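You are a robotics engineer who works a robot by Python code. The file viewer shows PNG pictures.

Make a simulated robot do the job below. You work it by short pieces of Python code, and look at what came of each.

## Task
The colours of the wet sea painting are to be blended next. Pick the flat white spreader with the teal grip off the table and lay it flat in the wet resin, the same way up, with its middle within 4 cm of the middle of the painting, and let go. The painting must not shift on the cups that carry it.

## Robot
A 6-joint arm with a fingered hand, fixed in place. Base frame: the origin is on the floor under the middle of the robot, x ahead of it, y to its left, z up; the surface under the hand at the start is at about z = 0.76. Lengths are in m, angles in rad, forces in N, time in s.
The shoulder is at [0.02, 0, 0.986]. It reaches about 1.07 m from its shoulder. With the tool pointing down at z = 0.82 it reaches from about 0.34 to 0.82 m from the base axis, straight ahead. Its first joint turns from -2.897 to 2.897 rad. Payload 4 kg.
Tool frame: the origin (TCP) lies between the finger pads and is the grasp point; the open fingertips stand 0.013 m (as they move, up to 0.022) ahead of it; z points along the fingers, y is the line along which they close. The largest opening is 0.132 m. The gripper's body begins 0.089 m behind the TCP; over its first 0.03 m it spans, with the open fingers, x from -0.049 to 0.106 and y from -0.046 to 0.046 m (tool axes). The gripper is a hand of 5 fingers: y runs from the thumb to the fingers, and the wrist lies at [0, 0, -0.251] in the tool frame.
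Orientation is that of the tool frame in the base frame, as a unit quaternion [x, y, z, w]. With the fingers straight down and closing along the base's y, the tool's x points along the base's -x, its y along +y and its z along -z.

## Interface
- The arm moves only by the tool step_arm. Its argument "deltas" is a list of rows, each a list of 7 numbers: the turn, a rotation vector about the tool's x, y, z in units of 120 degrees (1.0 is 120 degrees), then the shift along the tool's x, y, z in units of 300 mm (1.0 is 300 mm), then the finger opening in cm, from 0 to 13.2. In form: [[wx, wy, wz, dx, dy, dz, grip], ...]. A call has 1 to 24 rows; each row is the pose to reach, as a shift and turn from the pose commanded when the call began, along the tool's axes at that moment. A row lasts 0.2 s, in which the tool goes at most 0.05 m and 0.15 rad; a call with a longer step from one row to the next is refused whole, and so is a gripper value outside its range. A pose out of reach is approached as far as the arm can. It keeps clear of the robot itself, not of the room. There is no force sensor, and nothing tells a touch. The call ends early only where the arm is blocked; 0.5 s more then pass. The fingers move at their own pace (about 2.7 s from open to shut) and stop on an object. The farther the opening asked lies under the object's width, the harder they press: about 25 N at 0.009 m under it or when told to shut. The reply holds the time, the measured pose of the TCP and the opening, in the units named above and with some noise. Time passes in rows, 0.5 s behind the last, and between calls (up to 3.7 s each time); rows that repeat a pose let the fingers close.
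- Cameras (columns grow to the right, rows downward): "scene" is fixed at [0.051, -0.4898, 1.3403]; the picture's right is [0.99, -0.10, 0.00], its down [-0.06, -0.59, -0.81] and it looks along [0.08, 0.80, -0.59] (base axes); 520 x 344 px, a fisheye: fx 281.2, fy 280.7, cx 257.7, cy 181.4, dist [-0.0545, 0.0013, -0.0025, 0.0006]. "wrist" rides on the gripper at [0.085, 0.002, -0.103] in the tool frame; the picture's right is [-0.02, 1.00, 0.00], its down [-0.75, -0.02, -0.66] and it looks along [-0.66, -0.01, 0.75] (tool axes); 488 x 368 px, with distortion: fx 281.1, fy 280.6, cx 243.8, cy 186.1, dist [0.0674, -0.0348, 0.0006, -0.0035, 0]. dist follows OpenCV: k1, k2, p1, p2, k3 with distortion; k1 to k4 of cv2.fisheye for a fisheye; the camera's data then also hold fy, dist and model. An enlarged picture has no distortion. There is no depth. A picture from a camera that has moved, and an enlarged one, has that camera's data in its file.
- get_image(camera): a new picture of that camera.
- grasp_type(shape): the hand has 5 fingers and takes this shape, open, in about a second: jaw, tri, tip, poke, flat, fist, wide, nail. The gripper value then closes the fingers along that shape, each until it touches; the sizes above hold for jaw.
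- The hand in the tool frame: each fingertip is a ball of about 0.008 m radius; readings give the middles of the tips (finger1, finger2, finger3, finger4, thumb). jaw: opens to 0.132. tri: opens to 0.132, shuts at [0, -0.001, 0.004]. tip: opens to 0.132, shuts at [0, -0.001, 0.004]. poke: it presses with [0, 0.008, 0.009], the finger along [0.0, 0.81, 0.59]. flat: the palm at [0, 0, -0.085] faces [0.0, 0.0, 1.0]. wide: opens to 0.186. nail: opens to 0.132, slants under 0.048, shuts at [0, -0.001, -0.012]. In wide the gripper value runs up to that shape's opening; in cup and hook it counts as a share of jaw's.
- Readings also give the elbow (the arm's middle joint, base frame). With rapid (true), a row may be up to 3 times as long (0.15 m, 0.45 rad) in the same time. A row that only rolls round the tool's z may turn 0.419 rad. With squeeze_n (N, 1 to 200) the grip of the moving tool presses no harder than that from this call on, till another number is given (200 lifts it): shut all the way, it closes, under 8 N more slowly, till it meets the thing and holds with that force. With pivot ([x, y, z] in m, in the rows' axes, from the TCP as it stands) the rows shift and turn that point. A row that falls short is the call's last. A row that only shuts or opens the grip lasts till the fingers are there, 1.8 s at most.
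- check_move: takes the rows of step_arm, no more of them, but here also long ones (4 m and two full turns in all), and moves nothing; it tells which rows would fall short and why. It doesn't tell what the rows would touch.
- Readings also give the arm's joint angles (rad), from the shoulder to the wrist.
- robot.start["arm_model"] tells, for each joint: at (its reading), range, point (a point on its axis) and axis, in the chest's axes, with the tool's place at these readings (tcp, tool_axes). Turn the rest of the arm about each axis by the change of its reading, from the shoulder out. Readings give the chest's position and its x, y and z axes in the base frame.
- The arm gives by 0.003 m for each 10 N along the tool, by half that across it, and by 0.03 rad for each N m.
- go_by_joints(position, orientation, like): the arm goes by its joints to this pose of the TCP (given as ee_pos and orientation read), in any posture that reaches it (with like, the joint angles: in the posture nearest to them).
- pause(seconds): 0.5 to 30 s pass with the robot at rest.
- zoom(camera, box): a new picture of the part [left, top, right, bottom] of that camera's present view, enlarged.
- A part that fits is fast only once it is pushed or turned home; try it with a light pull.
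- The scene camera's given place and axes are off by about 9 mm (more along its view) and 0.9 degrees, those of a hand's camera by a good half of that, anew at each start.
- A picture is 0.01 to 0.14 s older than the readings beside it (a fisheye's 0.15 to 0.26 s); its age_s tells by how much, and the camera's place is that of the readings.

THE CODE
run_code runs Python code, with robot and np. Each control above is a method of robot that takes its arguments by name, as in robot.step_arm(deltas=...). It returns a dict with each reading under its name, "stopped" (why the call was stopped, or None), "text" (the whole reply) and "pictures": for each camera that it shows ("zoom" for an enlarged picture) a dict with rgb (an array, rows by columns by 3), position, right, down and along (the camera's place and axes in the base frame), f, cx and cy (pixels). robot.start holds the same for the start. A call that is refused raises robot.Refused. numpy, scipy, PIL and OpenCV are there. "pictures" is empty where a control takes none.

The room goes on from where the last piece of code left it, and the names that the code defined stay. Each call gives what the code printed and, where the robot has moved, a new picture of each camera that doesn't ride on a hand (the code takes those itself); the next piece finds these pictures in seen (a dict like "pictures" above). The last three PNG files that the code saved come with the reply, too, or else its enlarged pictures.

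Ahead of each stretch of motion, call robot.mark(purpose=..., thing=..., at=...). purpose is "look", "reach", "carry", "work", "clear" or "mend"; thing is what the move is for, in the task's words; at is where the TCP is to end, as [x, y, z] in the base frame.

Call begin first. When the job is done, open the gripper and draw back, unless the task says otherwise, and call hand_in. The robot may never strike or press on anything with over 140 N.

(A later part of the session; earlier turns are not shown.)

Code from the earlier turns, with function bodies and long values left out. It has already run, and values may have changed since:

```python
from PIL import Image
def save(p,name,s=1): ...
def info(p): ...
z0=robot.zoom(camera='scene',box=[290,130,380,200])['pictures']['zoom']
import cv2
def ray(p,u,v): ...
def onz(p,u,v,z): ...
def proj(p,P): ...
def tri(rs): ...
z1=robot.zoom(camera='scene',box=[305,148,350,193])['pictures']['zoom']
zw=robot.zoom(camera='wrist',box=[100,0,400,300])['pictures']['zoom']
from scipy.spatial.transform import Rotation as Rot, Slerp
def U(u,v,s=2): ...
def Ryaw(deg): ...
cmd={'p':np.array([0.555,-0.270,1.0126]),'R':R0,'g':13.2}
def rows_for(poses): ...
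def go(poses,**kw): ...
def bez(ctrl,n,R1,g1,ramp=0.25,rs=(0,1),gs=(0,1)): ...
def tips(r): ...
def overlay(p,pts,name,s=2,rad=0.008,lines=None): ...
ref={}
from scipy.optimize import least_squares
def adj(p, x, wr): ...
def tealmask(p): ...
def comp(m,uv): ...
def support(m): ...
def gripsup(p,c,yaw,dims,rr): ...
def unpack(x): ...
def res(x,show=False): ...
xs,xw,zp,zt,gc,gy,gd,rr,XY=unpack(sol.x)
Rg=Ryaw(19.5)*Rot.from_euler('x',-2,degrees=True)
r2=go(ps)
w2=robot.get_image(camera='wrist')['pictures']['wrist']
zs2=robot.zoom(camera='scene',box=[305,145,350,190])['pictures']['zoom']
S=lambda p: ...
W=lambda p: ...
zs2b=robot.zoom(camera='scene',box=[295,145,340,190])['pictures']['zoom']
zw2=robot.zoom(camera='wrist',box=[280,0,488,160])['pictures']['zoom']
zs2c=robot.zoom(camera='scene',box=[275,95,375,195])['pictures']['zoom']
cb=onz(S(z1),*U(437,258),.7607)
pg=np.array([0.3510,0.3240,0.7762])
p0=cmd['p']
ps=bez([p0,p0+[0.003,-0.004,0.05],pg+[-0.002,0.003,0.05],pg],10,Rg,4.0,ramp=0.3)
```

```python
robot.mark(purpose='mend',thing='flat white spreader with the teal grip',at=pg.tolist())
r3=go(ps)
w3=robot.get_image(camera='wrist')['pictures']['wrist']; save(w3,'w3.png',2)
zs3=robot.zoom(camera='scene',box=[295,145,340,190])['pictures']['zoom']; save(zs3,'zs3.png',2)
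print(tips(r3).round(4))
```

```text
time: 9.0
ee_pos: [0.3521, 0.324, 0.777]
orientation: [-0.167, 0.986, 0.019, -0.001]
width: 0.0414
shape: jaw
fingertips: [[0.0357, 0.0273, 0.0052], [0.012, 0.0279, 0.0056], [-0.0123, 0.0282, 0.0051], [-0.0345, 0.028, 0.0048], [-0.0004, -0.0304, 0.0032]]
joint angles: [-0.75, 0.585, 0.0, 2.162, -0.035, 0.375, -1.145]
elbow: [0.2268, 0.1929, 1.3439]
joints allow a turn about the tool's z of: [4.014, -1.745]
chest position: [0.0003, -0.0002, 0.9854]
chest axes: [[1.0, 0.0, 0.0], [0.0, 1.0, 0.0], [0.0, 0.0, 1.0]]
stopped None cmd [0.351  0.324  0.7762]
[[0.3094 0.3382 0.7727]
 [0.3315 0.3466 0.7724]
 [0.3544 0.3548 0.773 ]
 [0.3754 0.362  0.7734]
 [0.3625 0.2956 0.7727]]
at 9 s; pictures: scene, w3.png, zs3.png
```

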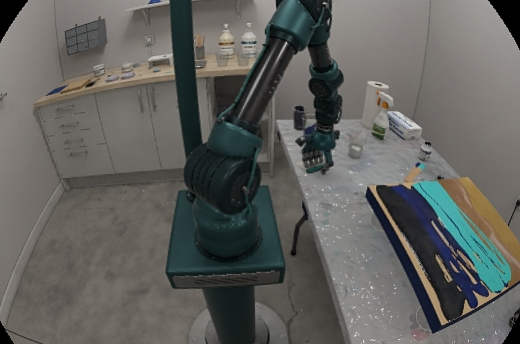

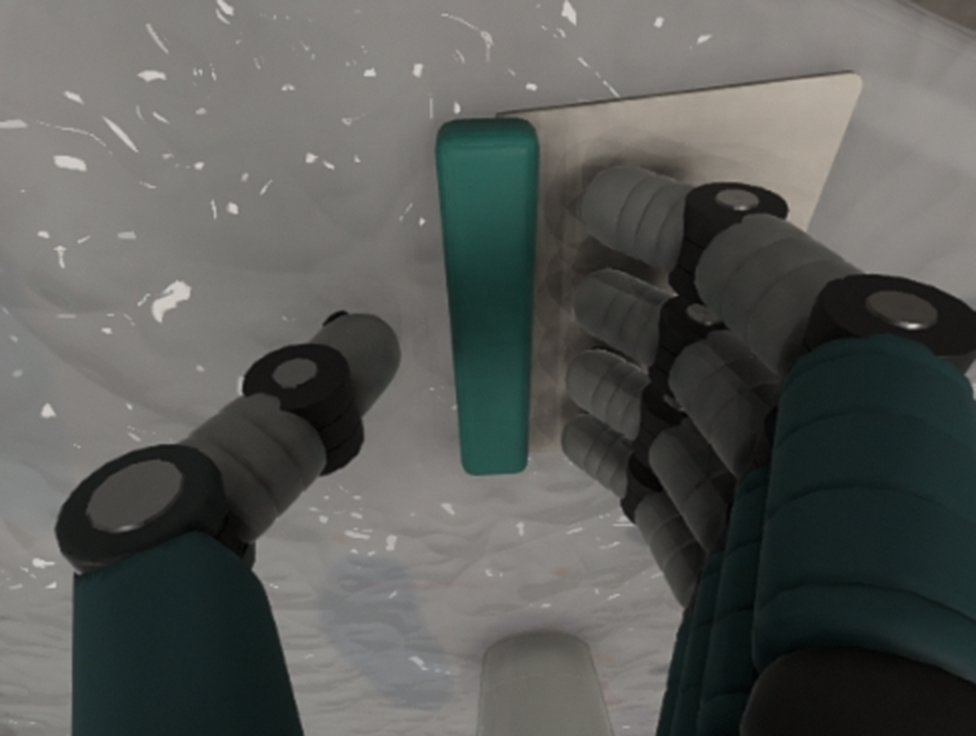

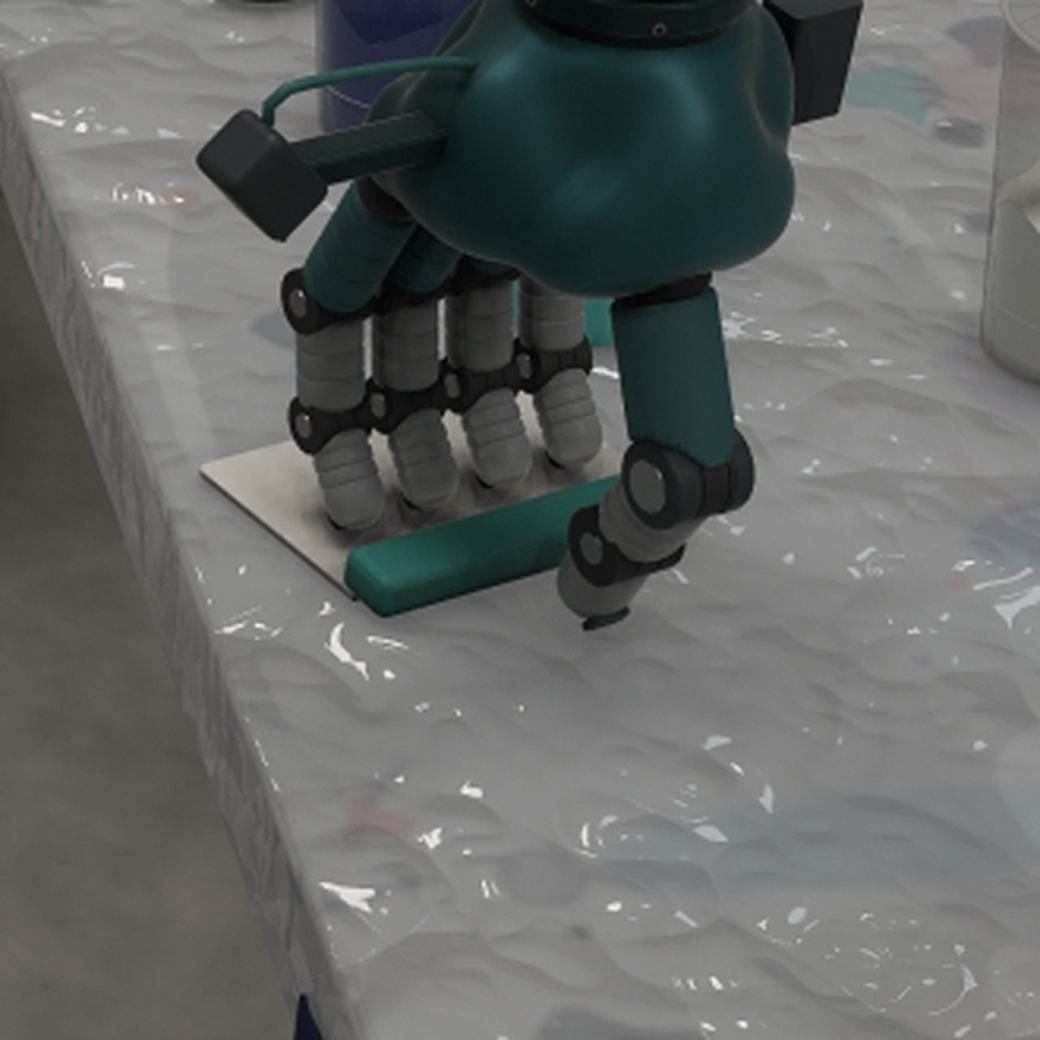

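```python
zw3=robot.zoom(camera='wrist',box=[180,30,440,250])['pictures']['zoom']; save(zw3,'zw3.png',2.5)
def fitgrip(p,seed,x0,free):
    s=support(comp(tealmask(p),seed))
    def f(y):
        x=np.array(x0,float); x[free]=y
        return gripsup(W(p),x[:3],x[3],gd,rr)-s
    so=least_squares(f,np.array(x0)[free],x_scale=.01); x=np.array(x0,float); x[free]=so.x
    return x,np.abs(so.fun).max()
x,e=fitgrip(w3,(245,100),[.351,.324,.767,gy],[0,1,2,3]); print(x,e,np.degrees(x[3]))
print('in tool',Rot.from_quat(r3['orientation']).inv().apply(x[:3]-r3['ee_pos']))
print(tri([ray(W(w3),*U(860,72)),ray(S(zs3),*U(200,473))]))
print(tri([ray(W(w3),*U(497,114)),ray(S(zs3),*U(354,599))]))
```

```text
[0.35235663 0.32485034 0.76660975 0.33788777] 0.47090218560867925 19.359543375503186
in tool [-0.00047684  0.00032525  0.01041216]
(array([0.27729158, 0.37529503, 0.75948231]), [np.float64(2.7390842881427855e-05), np.float64(2.7390842881377528e-05)])
(array([0.30414655, 0.31059992, 0.76110014]), [np.float64(0.0003970591297300567), np.float64(0.00039705912973001623)])
at 9 s; pictures: zw3.png
```

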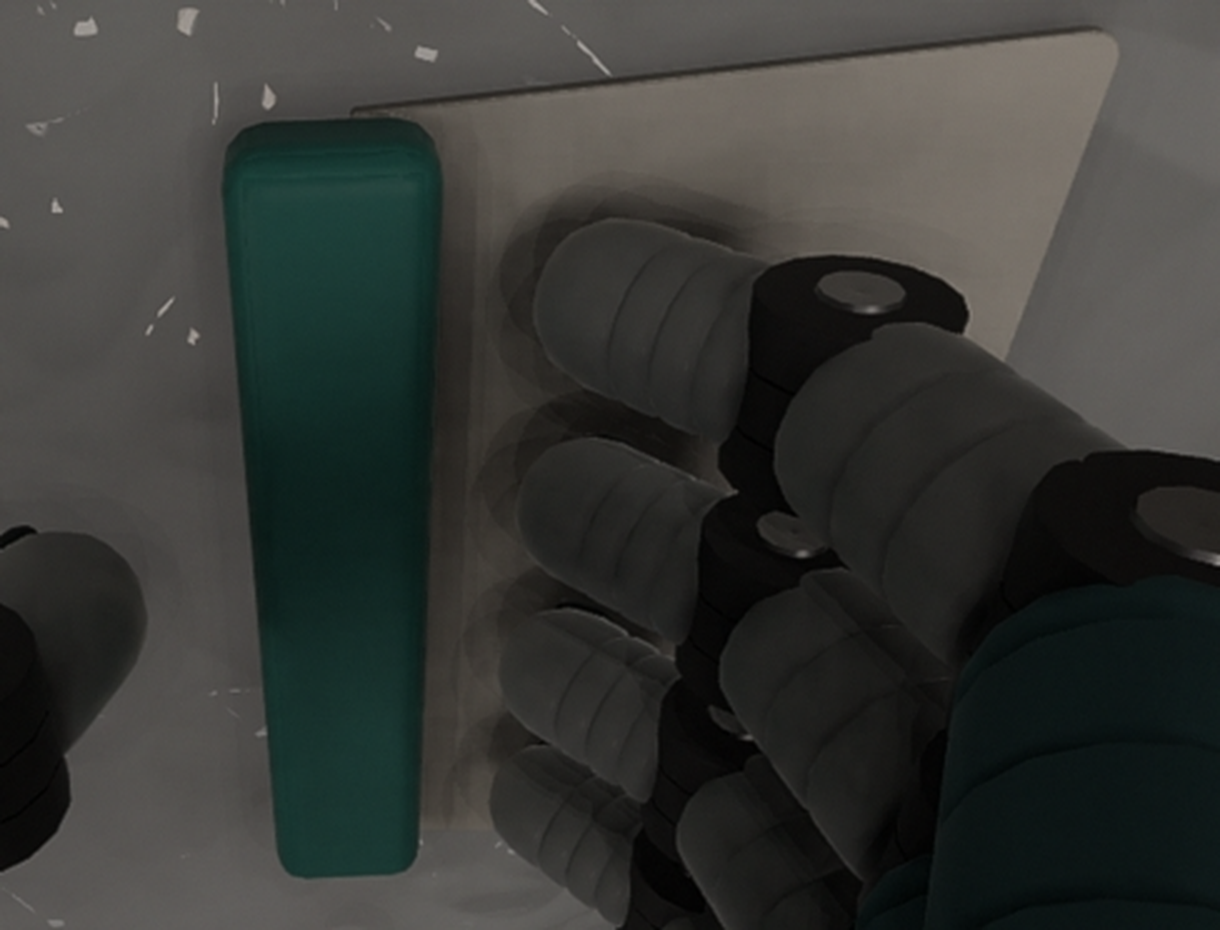

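```python
pg2=pg+[0,0,-0.0020]
robot.mark(purpose='reach',thing='flat white spreader with the teal grip',at=pg2.tolist())
r4=go([(pg2,Rg,3.2),(pg2,Rg,0.0)],squeeze_n=12)
w4=robot.get_image(camera='wrist')['pictures']['wrist']; save(w4,'w4.png',2)
zs4=robot.zoom(camera='scene',box=[295,145,340,190])['pictures']['zoom']; save(zs4,'zs4.png',2)
print(tips(r4).round(4))
```

```text
time: 10.5
ee_pos: [0.3512, 0.3245, 0.7758]
orientation: [-0.168, 0.986, 0.019, -0.002]
width: 0.0221
shape: jaw
fingertips: [[0.0344, 0.0181, 0.0054], [0.0124, 0.0175, 0.005], [-0.0113, 0.019, 0.0044], [-0.0355, 0.0192, 0.0053], [-0.0001, -0.0157, 0.0017]]
joint angles: [-0.749, 0.586, 0.0, 2.164, -0.037, 0.372, -1.147]
elbow: [0.2304, 0.1953, 1.3433]
joints allow a turn about the tool's z of: [4.014, -1.745]
chest position: [0.0003, -0.0002, 0.9854]
chest axes: [[1.0, 0.0, 0.0], [0.0, 1.0, 0.0], [0.0, 0.0, 1.0]]
stopped None cmd [0.351  0.324  0.7742]
[[0.3127 0.3304 0.771 ]
 [0.3337 0.3371 0.7714]
 [0.3555 0.3463 0.7722]
 [0.3783 0.3546 0.7713]
 [0.3565 0.3098 0.7735]]
at 10 s; pictures: scene, w4.png, zs4.png
```

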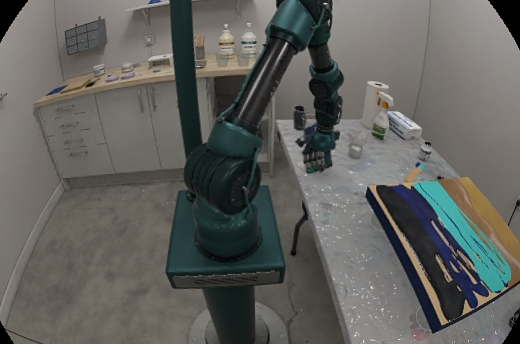

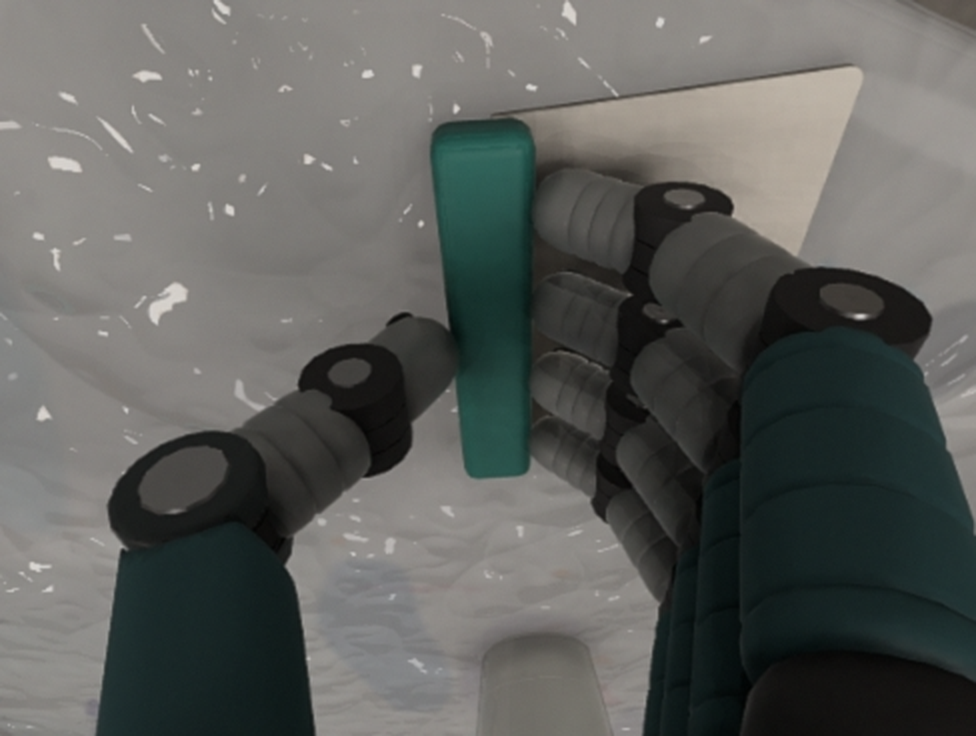

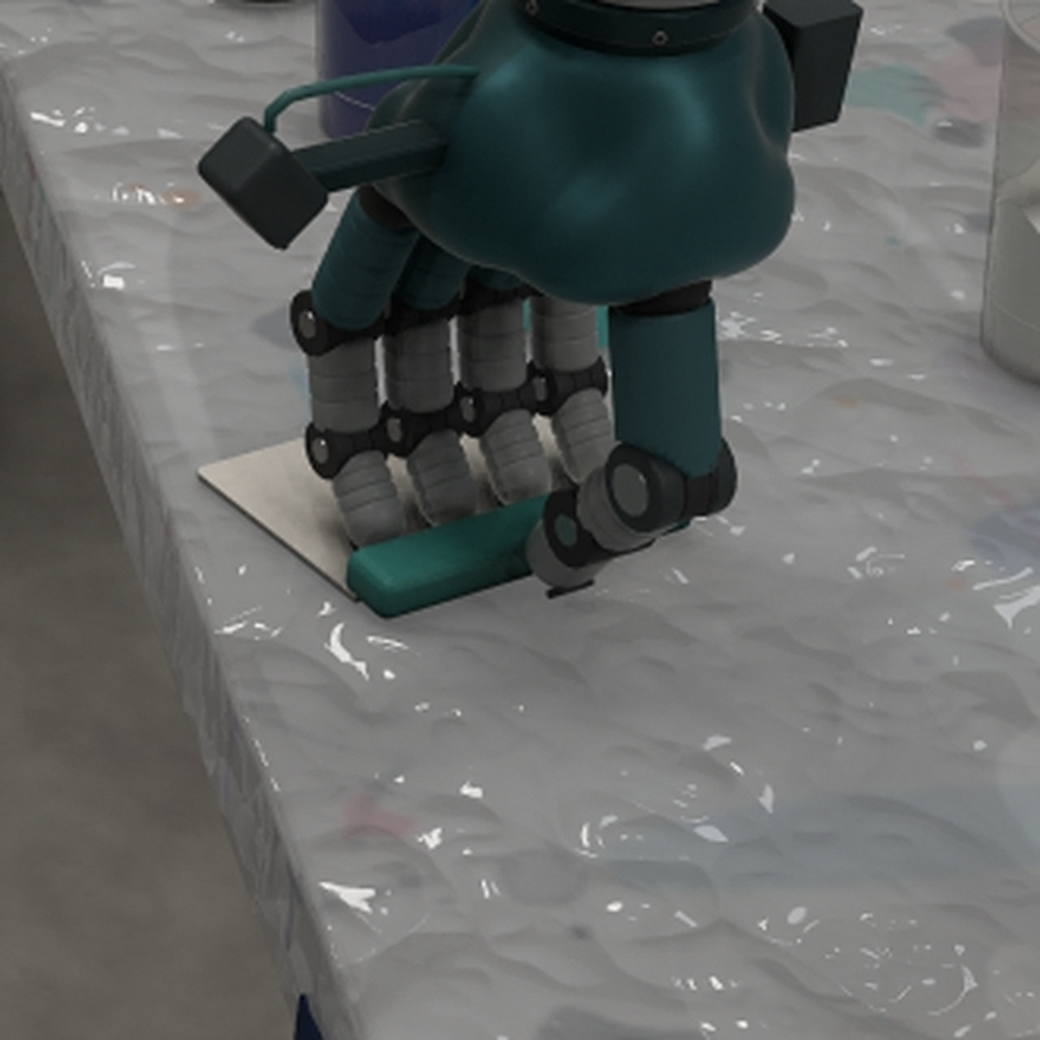

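```python
robot.mark(purpose='carry',thing='flat white spreader with the teal grip',at=[0.658,-0.18,0.888])
r5=go([(pg2+[0,0,h],Rg,0.0) for h in (0.004,0.011,0.020,0.030,0.038)])
w5=robot.get_image(camera='wrist')['pictures']['wrist']; save(w5,'w5.png',2)
zs5=robot.zoom(camera='scene',box=[295,140,340,185])['pictures']['zoom']; save(zs5,'zs5.png',2)
```

```text
time: 11.9
ee_pos: [0.3508, 0.3258, 0.814]
orientation: [-0.168, 0.986, 0.018, -0.001]
width: 0.0214
shape: jaw
fingertips: [[0.0344, 0.0181, 0.0054], [0.0124, 0.0175, 0.005], [-0.0124, 0.0184, 0.0052], [-0.0351, 0.0177, 0.0041], [-0.0001, -0.0157, 0.0017]]
joint angles: [-0.75, 0.51, 0.0, 2.149, -0.037, 0.464, -1.141]
elbow: [0.2055, 0.1742, 1.3643]
joints allow a turn about the tool's z of: [4.014, -1.745]
chest position: [0.0003, -0.0002, 0.9854]
chest axes: [[1.0, 0.0, 0.0], [0.0, 1.0, 0.0], [0.0, 0.0, 1.0]]
stopped None cmd [0.351  0.324  0.8122]
at 12 s; pictures: scene, w5.png, zs5.png
```

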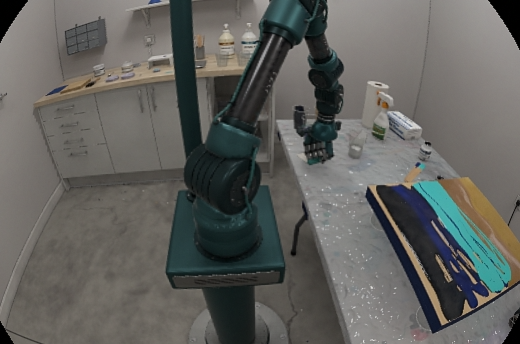

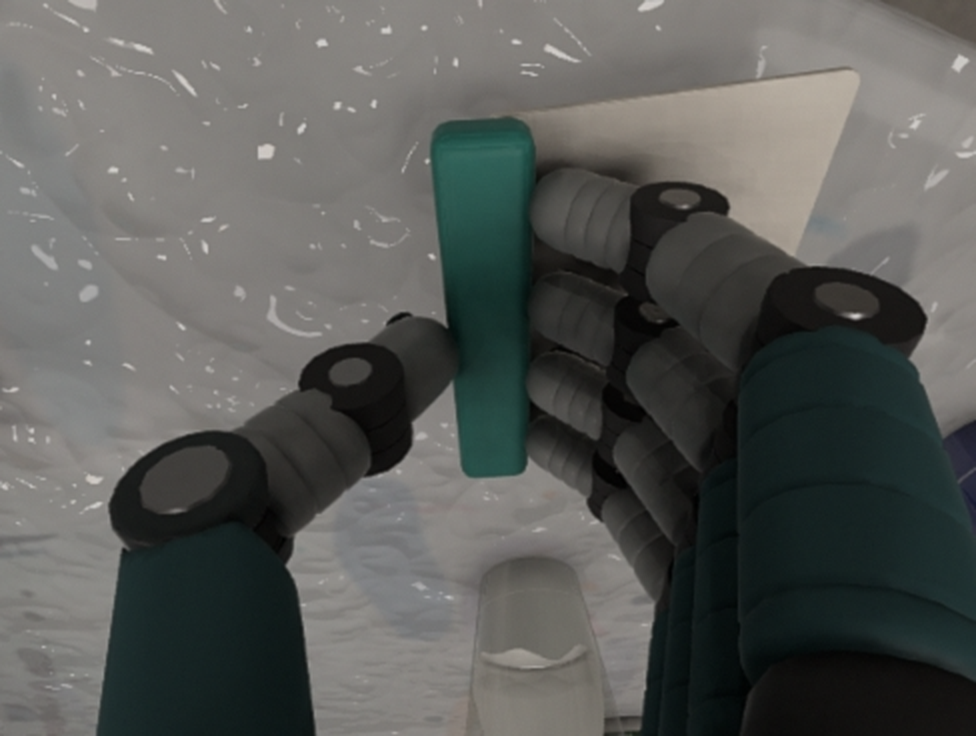

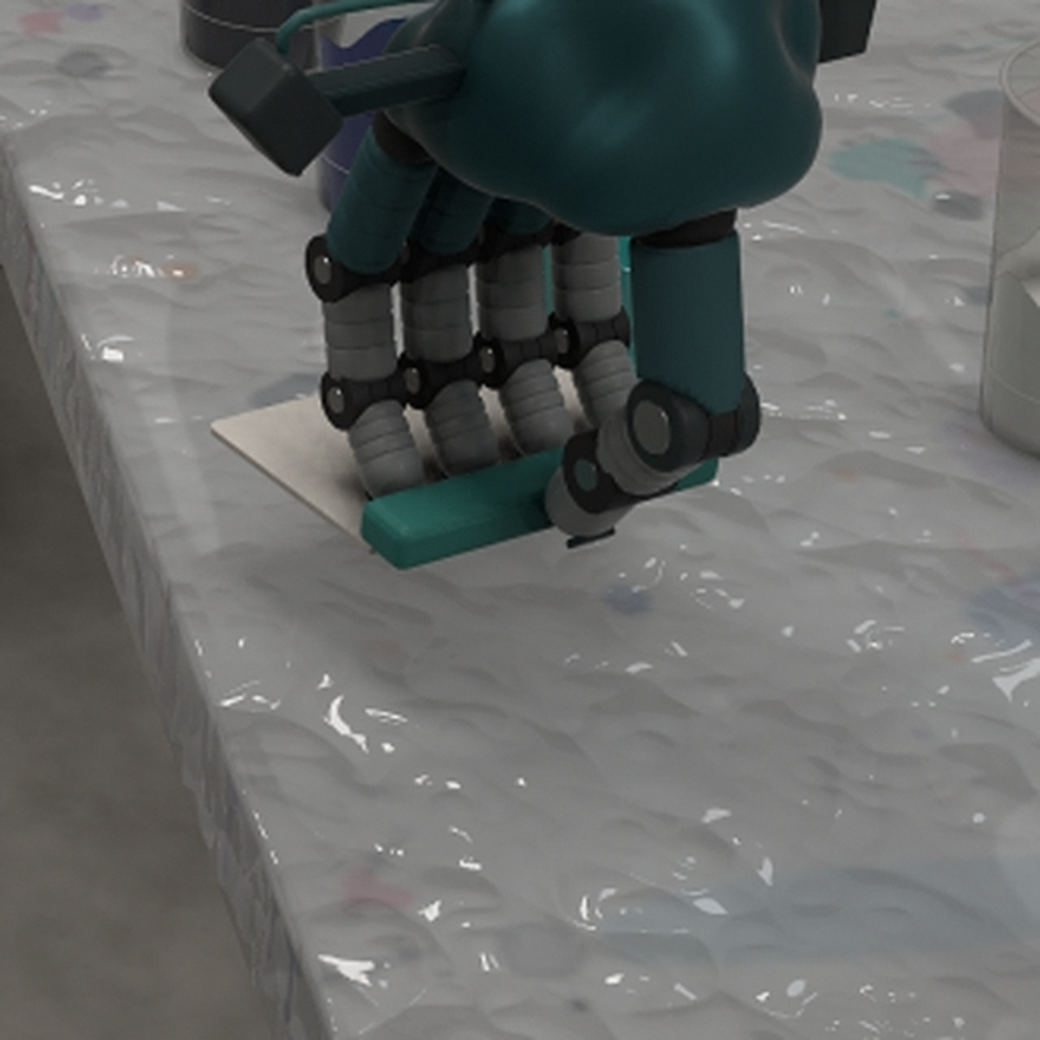

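```python
mid=XY[:4].mean(0); yh=Ryaw(19.5).apply([0,1,0])
pt=np.r_[mid,0]-0.027*yh; pt[2]=0.887
hov=pt+[0,0,0.04]
ps=bez([cmd['p'],[0.355,0.305,1.0],[0.60,-0.09,1.02],hov],22,Rg,0.0,ramp=0.3)
P=np.array([p for p,_,_ in ps]); print(P.round(3), np.linalg.norm(np.diff(P,axis=0),axis=1).max())
assert all(p[2]>0.925 for p in P if p[1]<0.2)
c=robot.check_move(deltas=rows_for(ps)); print(c['text'])
assert 'every row is in reach' in c['text']
robot.mark(purpose='carry',thing='flat white spreader with the teal grip',at=pt.tolist())
r6=go(ps)
w6=robot.get_image(camera='wrist')['pictures']['wrist']; save(w6,'w6.png',2.5)
zs6=robot.zoom(camera='scene',box=[420,190,490,260])['pictures']['zoom']; save(zs6,'zs6.png',2)
```

```text
[[ 0.351  0.324  0.815]
 [ 0.352  0.322  0.825]
 [ 0.354  0.318  0.841]
 [ 0.358  0.309  0.861]
 [ 0.367  0.293  0.885]
 [ 0.381  0.27   0.908]
 [ 0.4    0.238  0.93 ]
 [ 0.42   0.204  0.946]
 [ 0.441  0.169  0.959]
 [ 0.463  0.133  0.969]
 [ 0.486  0.096  0.975]
 [ 0.508  0.06   0.979]
 [ 0.531  0.023  0.981]
 [ 0.554 -0.014  0.98 ]
 [ 0.577 -0.05   0.977]
 [ 0.599 -0.086  0.971]
 [ 0.618 -0.116  0.962]
 [ 0.633 -0.139  0.953]
 [ 0.644 -0.157  0.944]
 [ 0.651 -0.168  0.935]
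 [ 0.656 -0.175  0.929]
 [ 0.657 -0.177  0.927]] 0.04321295896236211
every row is in reach
fingertips at the last pose, as now bent (base frame): [[0.618, -0.171, 0.923], [0.64, -0.164, 0.923], [0.663, -0.156, 0.923], [0.684, -0.148, 0.923], [0.663, -0.192, 0.926]]
time: 16.6
ee_pos: [0.6573, -0.1775, 0.9272]
orientation: [-0.168, 0.986, 0.018, -0.003]
width: 0.0214
shape: jaw
fingertips: [[0.0344, 0.0181, 0.0054], [0.0124, 0.0175, 0.005], [-0.0124, 0.0184, 0.0052], [-0.0351, 0.0177, 0.0041], [-0.0001, -0.0157, 0.0017]]
joint angles: [0.29, 0.717, 0.0, 1.316, -0.065, 1.127, -2.14]
elbow: [0.3359, -0.0944, 1.3006]
joints allow a turn about the tool's z of: [5.061, -0.873]
chest position: [0.0003, -0.0002, 0.9854]
chest axes: [[1.0, 0.0, 0.0], [0.0, 1.0, 0.0], [0.0, 0.0, 1.0]]
stopped None cmd [ 0.6571002  -0.17709799  0.927     ]
at 17 s; pictures: scene, w6.png, zs6.png
```

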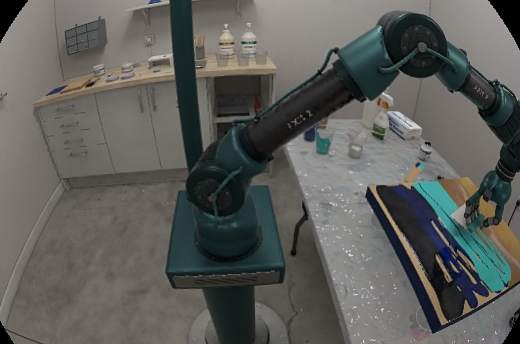

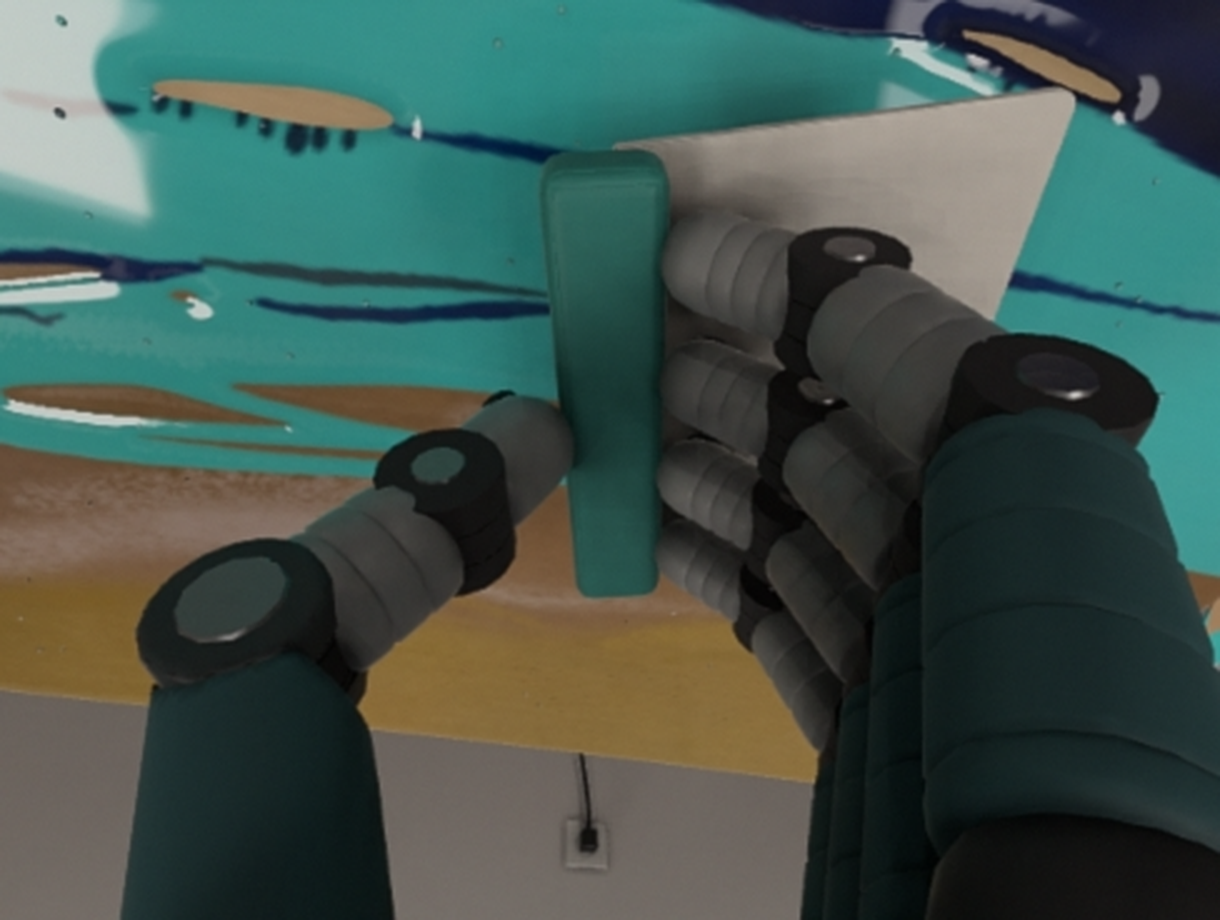

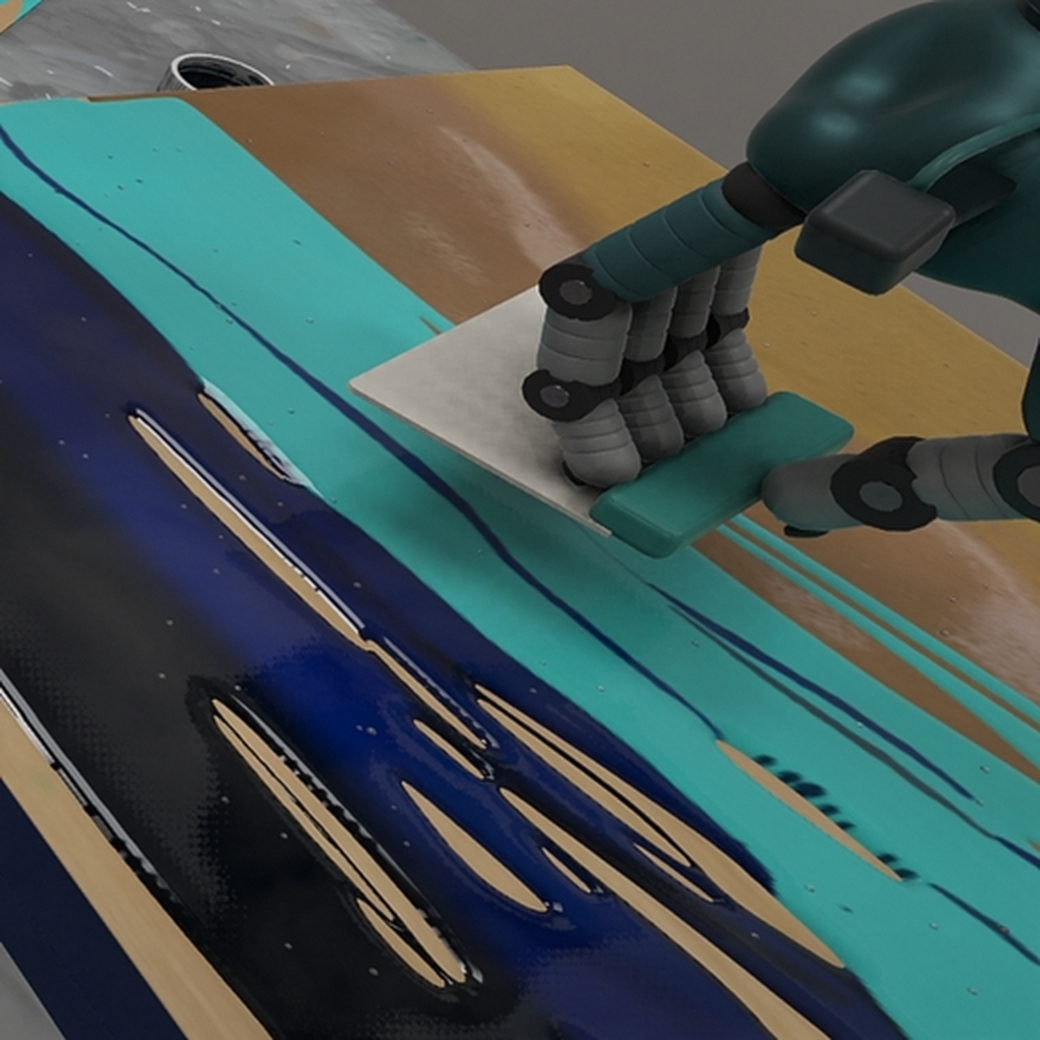

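```python
for n,a,b in [('bare1',(393,122),(719,741)),('bare2',(154,90),(900,880)),('blob',(297,140),(808,791)),('lineend',(252,302),(977,801)),('bub1',(498,43),(600,688)),('bub2',(511,260),(696,644)),('bub3',(366,303),(859,726)),('slit',(1122,98),(201,394)),('bladeFL',(1074,92),(349,386)),('bladeNL',(615,146),(611,535))]:
    P,e=tri([ray(W(w6),*U(*a,2.5)),ray(S(zs6),*U(*b))]); print(n,P.round(4),round(e[0],4))
print('wrist-wrist')
for n,a,b in [('bare1',(393,122),(577,361)),('blob',(297,140),(531,382)),('lineend',(252,302),(513,457))]:
    P,e=tri([ray(W(w6),*U(*a,2.5)),ray(W(zw),*U(*b))]); print(n,P.round(4),round(e[0],4))
x,e=fitgrip(w5,(245,100),[.351,.324,.804,gy],[0,1,2,3]); print(x,e,Rot.from_quat(r5['orientation']).inv().apply(x[:3]-r5['ee_pos']))
print(onz(S(zs6),*U(569,65),zp),XY[1])
```

```text
bare1 [ 0.6328 -0.2294  0.8706] 0.0006
bare2 [ 0.641  -0.273   0.8712] 0.0011
blob [ 0.6418 -0.2469  0.8716] 0.001
lineend [ 0.6816 -0.2552  0.874 ] 0.0007
bub1 [ 0.6117 -0.2117  0.8733] 0.0008
bub2 [ 0.6533 -0.2002  0.8734] 0.0005
bub3 [ 0.6742 -0.2304  0.8733] 0.0009
slit [ 0.5832 -0.0876  0.8708] 0.0002
bladeFL [ 0.5837 -0.1255  0.9121] 0.0008
bladeNL [ 0.6107 -0.1898  0.9141] 0.0013
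wrist-wrist
bare1 [ 0.6327 -0.2292  0.8699] 0.001
blob [ 0.6424 -0.2475  0.8701] 0.0008
lineend [ 0.6802 -0.2547  0.8751] 0.0012
[0.35072525 0.32447677 0.80502791 0.34240036] 1.5738103935202048 [ 0.00054518 -0.00154424  0.00892037]
[0.87562924 0.07605769 0.87206686] [0.8749997  0.07577649]
at 17 s; pictures: none, as the robot has not moved
```

```python
pt[2]=0.8865
robot.mark(purpose='carry',thing='flat white spreader with the teal grip',at=pt.tolist())
r7=go([(pt+[0,0,h],Rg,0.0) for h in (0.035,0.025,0.015,0.008,0.004,0.0015,0.0)])
w7=robot.get_image(camera='wrist')['pictures']['wrist']; save(w7,'w7.png',2.5)
zs7=robot.zoom(camera='scene',box=[420,190,490,260])['pictures']['zoom']; save(zs7,'zs7.png',2)
```

```text
time: 18.4
ee_pos: [0.658, -0.1776, 0.8863]
orientation: [-0.168, 0.986, 0.016, -0.003]
width: 0.0205
shape: jaw
fingertips: [[0.0344, 0.0181, 0.0054], [0.0124, 0.0175, 0.005], [-0.0124, 0.0184, 0.0052], [-0.0351, 0.0177, 0.0041], [-0.0001, -0.0157, 0.0017]]
joint angles: [0.288, 0.754, 0.0, 1.365, -0.054, 1.042, -2.15]
elbow: [0.3468, -0.0951, 1.2893]
joints allow a turn about the tool's z of: [5.061, -0.873]
chest position: [0.0003, -0.0002, 0.9854]
chest axes: [[1.0, 0.0, 0.0], [0.0, 1.0, 0.0], [0.0, 0.0, 1.0]]
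stopped None cmd [ 0.6571002  -0.17709799  0.8865    ]
at 18 s; pictures: scene, w7.png, zs7.png
```

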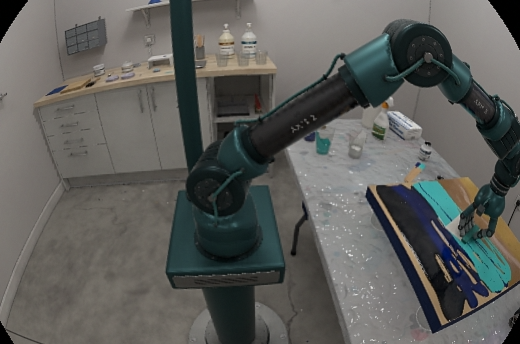

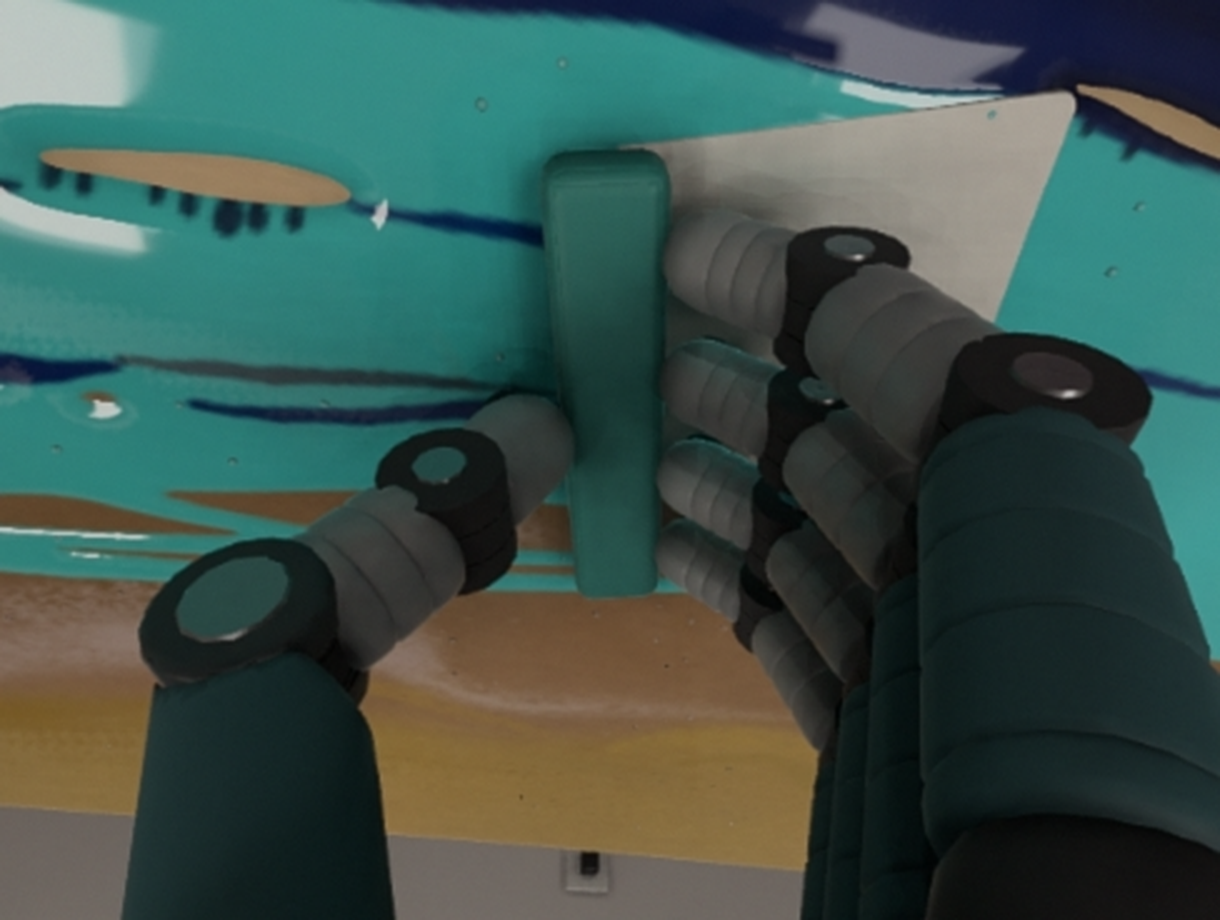

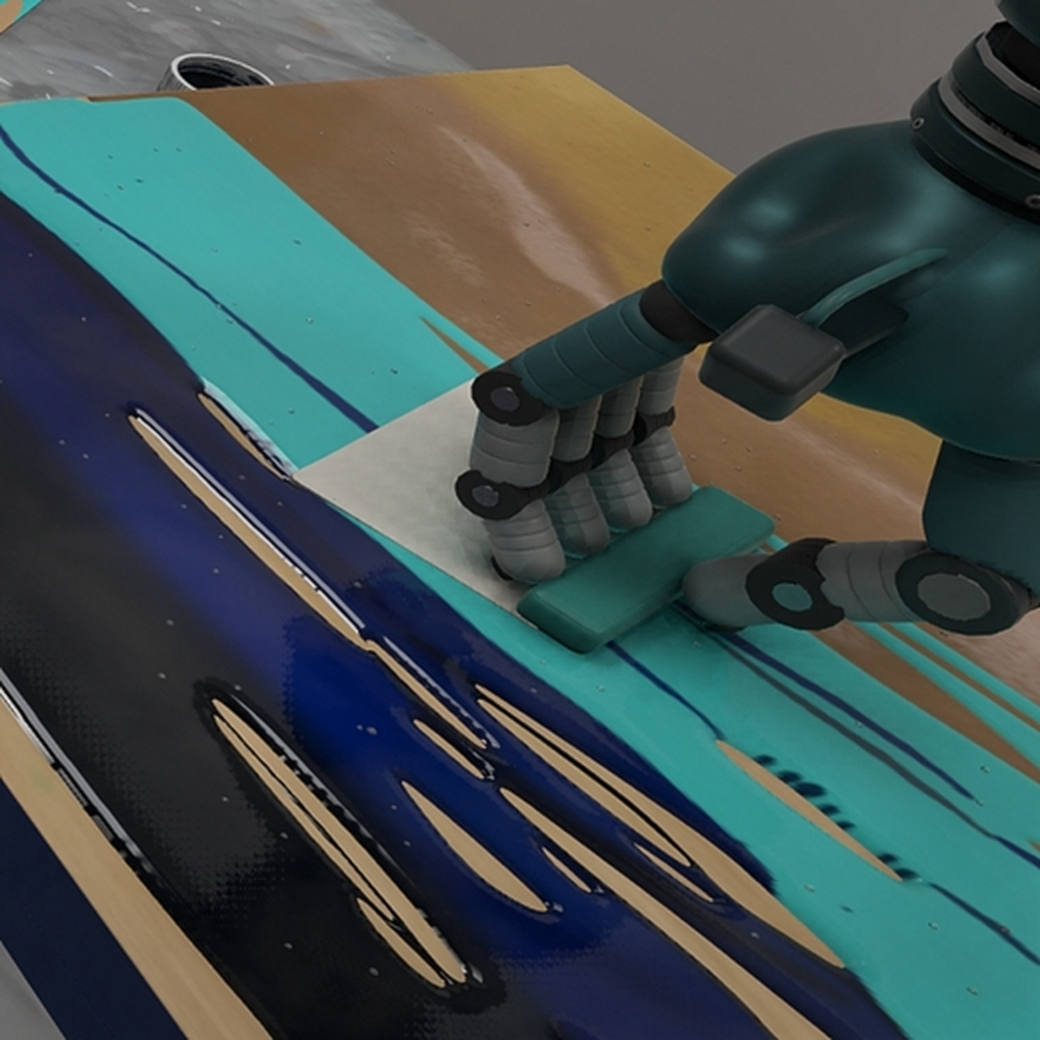

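```python
pe=pt+[-0.02,-0.03,0.15]
robot.mark(purpose='clear',thing='flat white spreader with the teal grip',at=pe.tolist())
ps=[(pt,Rg,3.6)]+[(pt+[0,0,h],Rg,g) for h,g in ((0.004,3.6),(0.013,3.6),(0.030,4.0))]
ps+=[(pt+d,Rg,g) for d,g in (([-0.001,-0.002,0.055],5.0),([-0.005,-0.008,0.085],6.0),([-0.011,-0.017,0.115],7.0),([-0.017,-0.026,0.139],8.0),([-0.02,-0.03,0.15],8.0))]
r8=go(ps)
w8=robot.get_image(camera='wrist')['pictures']['wrist']; save(w8,'w8.png',2)
zs8=robot.zoom(camera='scene',box=[420,190,490,260])['pictures']['zoom']; save(zs8,'zs8.png',2)
now={}
for n,b in [('a',[352,170,412,235]),('b',[410,280,470,340])]:
    now[n]=robot.zoom(camera='scene',box=b)['pictures']['zoom']
Image.fromarray(np.vstack([np.hstack([ref[n]['rgb'],now[n]['rgb']]) for n in 'ab']).astype(np.uint8)).save('cmp.png')
for n in 'ab':
    g=lambda p: cv2.cvtColor(p['rgb'].astype(np.uint8),cv2.COLOR_RGB2GRAY).astype(np.float32)
    sl=(slice(110,260),slice(110,260)) if n=='a' else (slice(170,320),slice(220,500))
    print(n,cv2.phaseCorrelate(g(ref[n])[sl].copy(),g(now[n])[sl].copy()))
```

```text
time: 21.7
ee_pos: [0.6363, -0.2089, 1.0383]
orientation: [-0.168, 0.986, 0.016, -0.002]
width: 0.0773
shape: jaw
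fingertips: [[0.0348, 0.0468, 0.0055], [0.0116, 0.0477, 0.0054], [-0.012, 0.0467, 0.0049], [-0.035, 0.0466, 0.006], [0.0004, -0.048, 0.0026]]
joint angles: [0.353, 0.627, 0.0, 1.175, -0.127, 1.36, -2.138]
elbow: [0.3003, -0.1041, 1.3298]
joints allow a turn about the tool's z of: [5.061, -0.873]
chest position: [0.0003, -0.0002, 0.9854]
chest axes: [[1.0, 0.0, 0.0], [0.0, 1.0, 0.0], [0.0, 0.0, 1.0]]
stopped None cmd [ 0.6371002  -0.20709799  1.0365    ]
a ((-0.0724012465637287, 0.0043625266973919), 0.9807502215067545)
b ((-0.018531774019578506, -0.02599236133379179), 0.9882639132605658)
at 22 s; pictures: scene, w8.png, zs8.png, cmp.png
```

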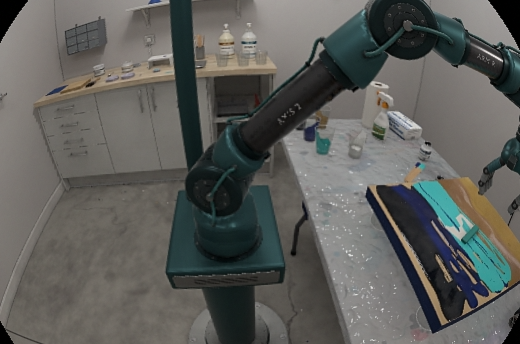

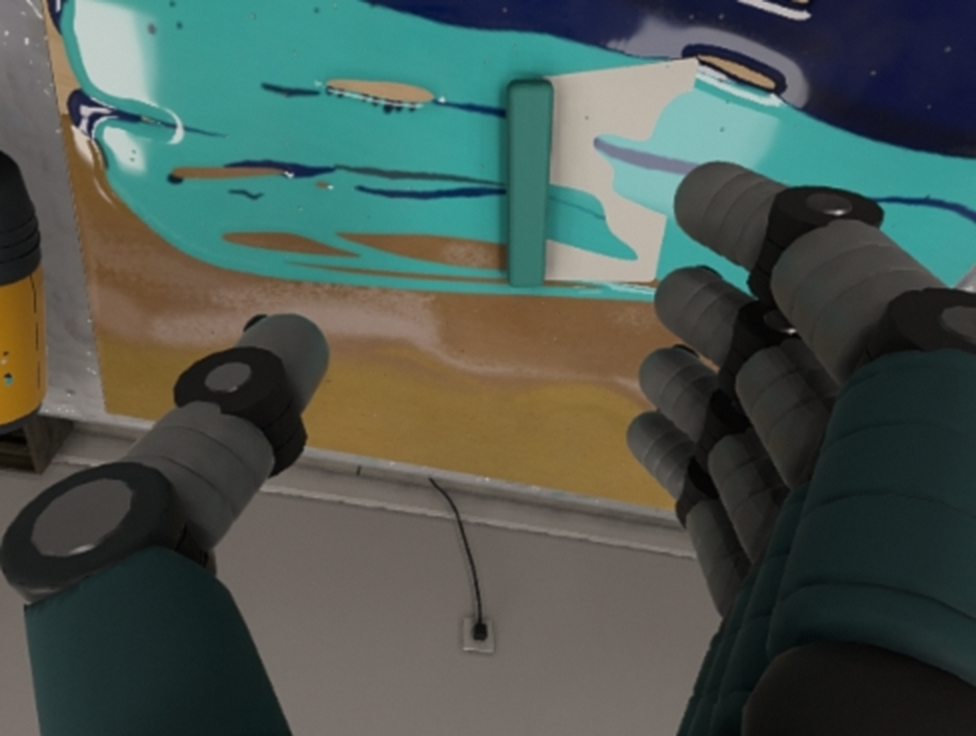

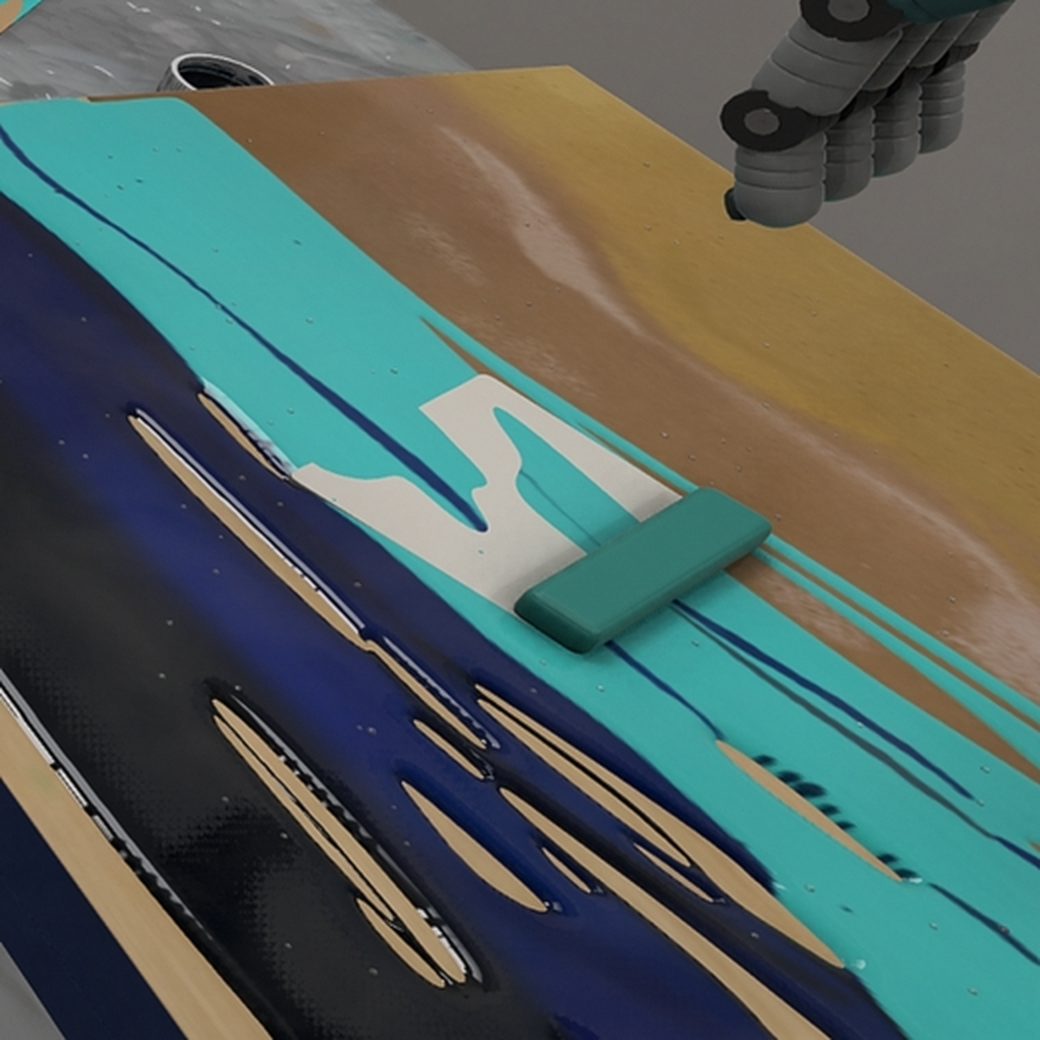

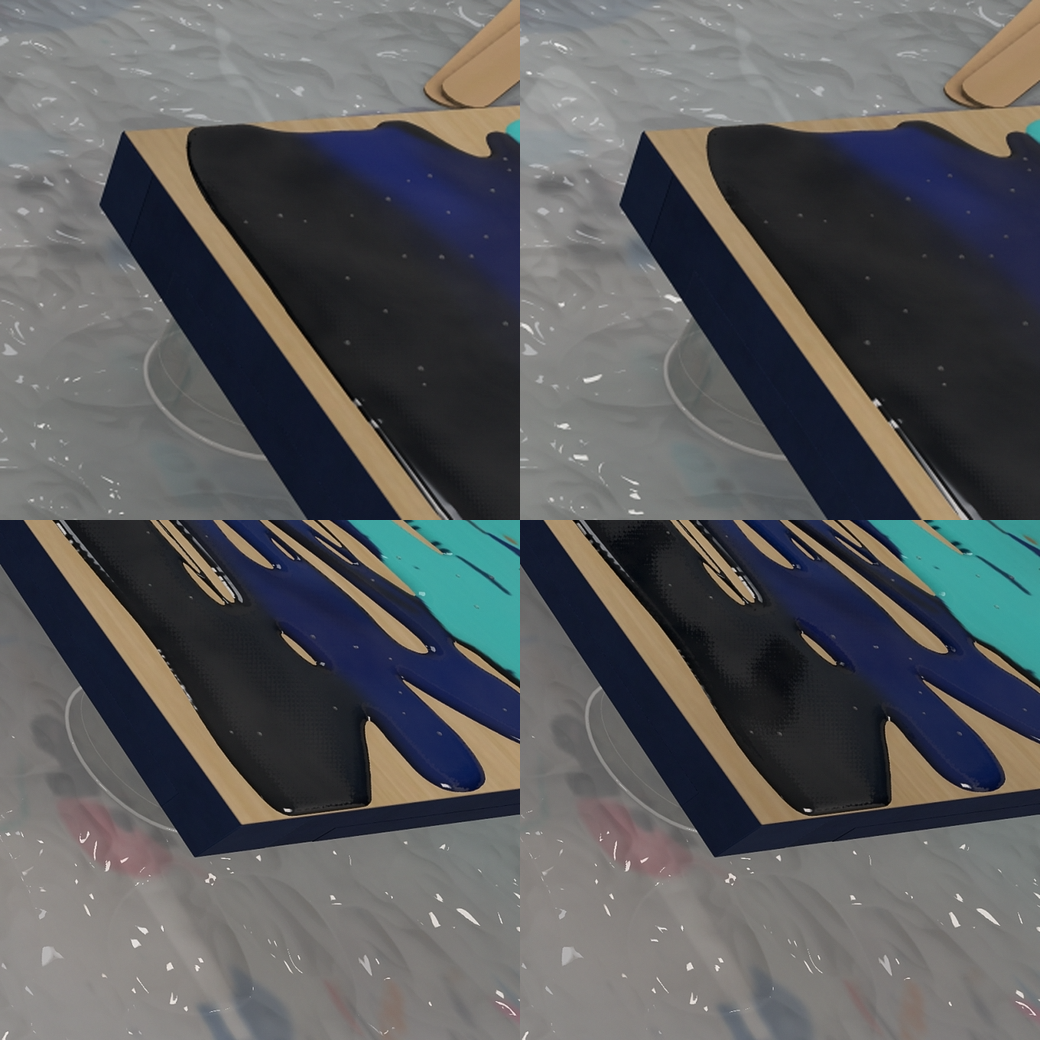

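```python
Q=np.array([onz(S(zs8),*U(291,476),.873),onz(S(zs8),*U(483,372),.873),onz(S(zs8),*U(772,533),.873),onz(S(zs8),*U(586,655),.872)])
print(Q.round(4),Q.mean(0).round(4),mid.round(4),'off by',np.linalg.norm(Q.mean(0)[:2]-mid))
z9=robot.zoom(camera='scene',box=[290,130,380,200])['pictures']['zoom']
Image.fromarray(np.hstack([z0['rgb'],z9['rgb']]).astype(np.uint8)).save('cups.png')
```

```text
[[ 0.5835 -0.1266  0.873 ]
 [ 0.6852 -0.0892  0.873 ]
 [ 0.7162 -0.1637  0.873 ]
 [ 0.6187 -0.1993  0.872 ]] [ 0.6509 -0.1447  0.8728] [ 0.6481 -0.1516] off by 0.007466654561602396
at 22 s; pictures: cups.png
```

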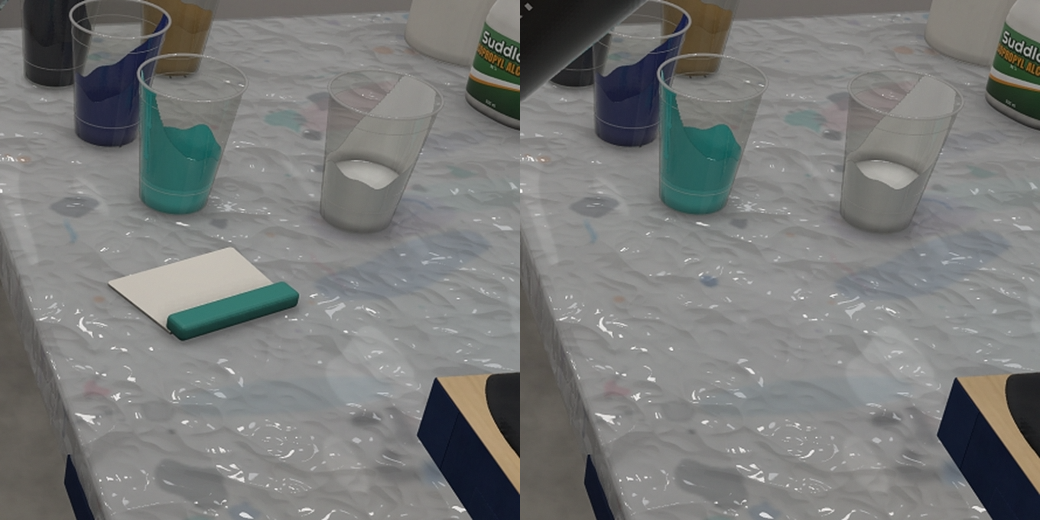

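Request:
hand_in()

```text
Handed in.
```

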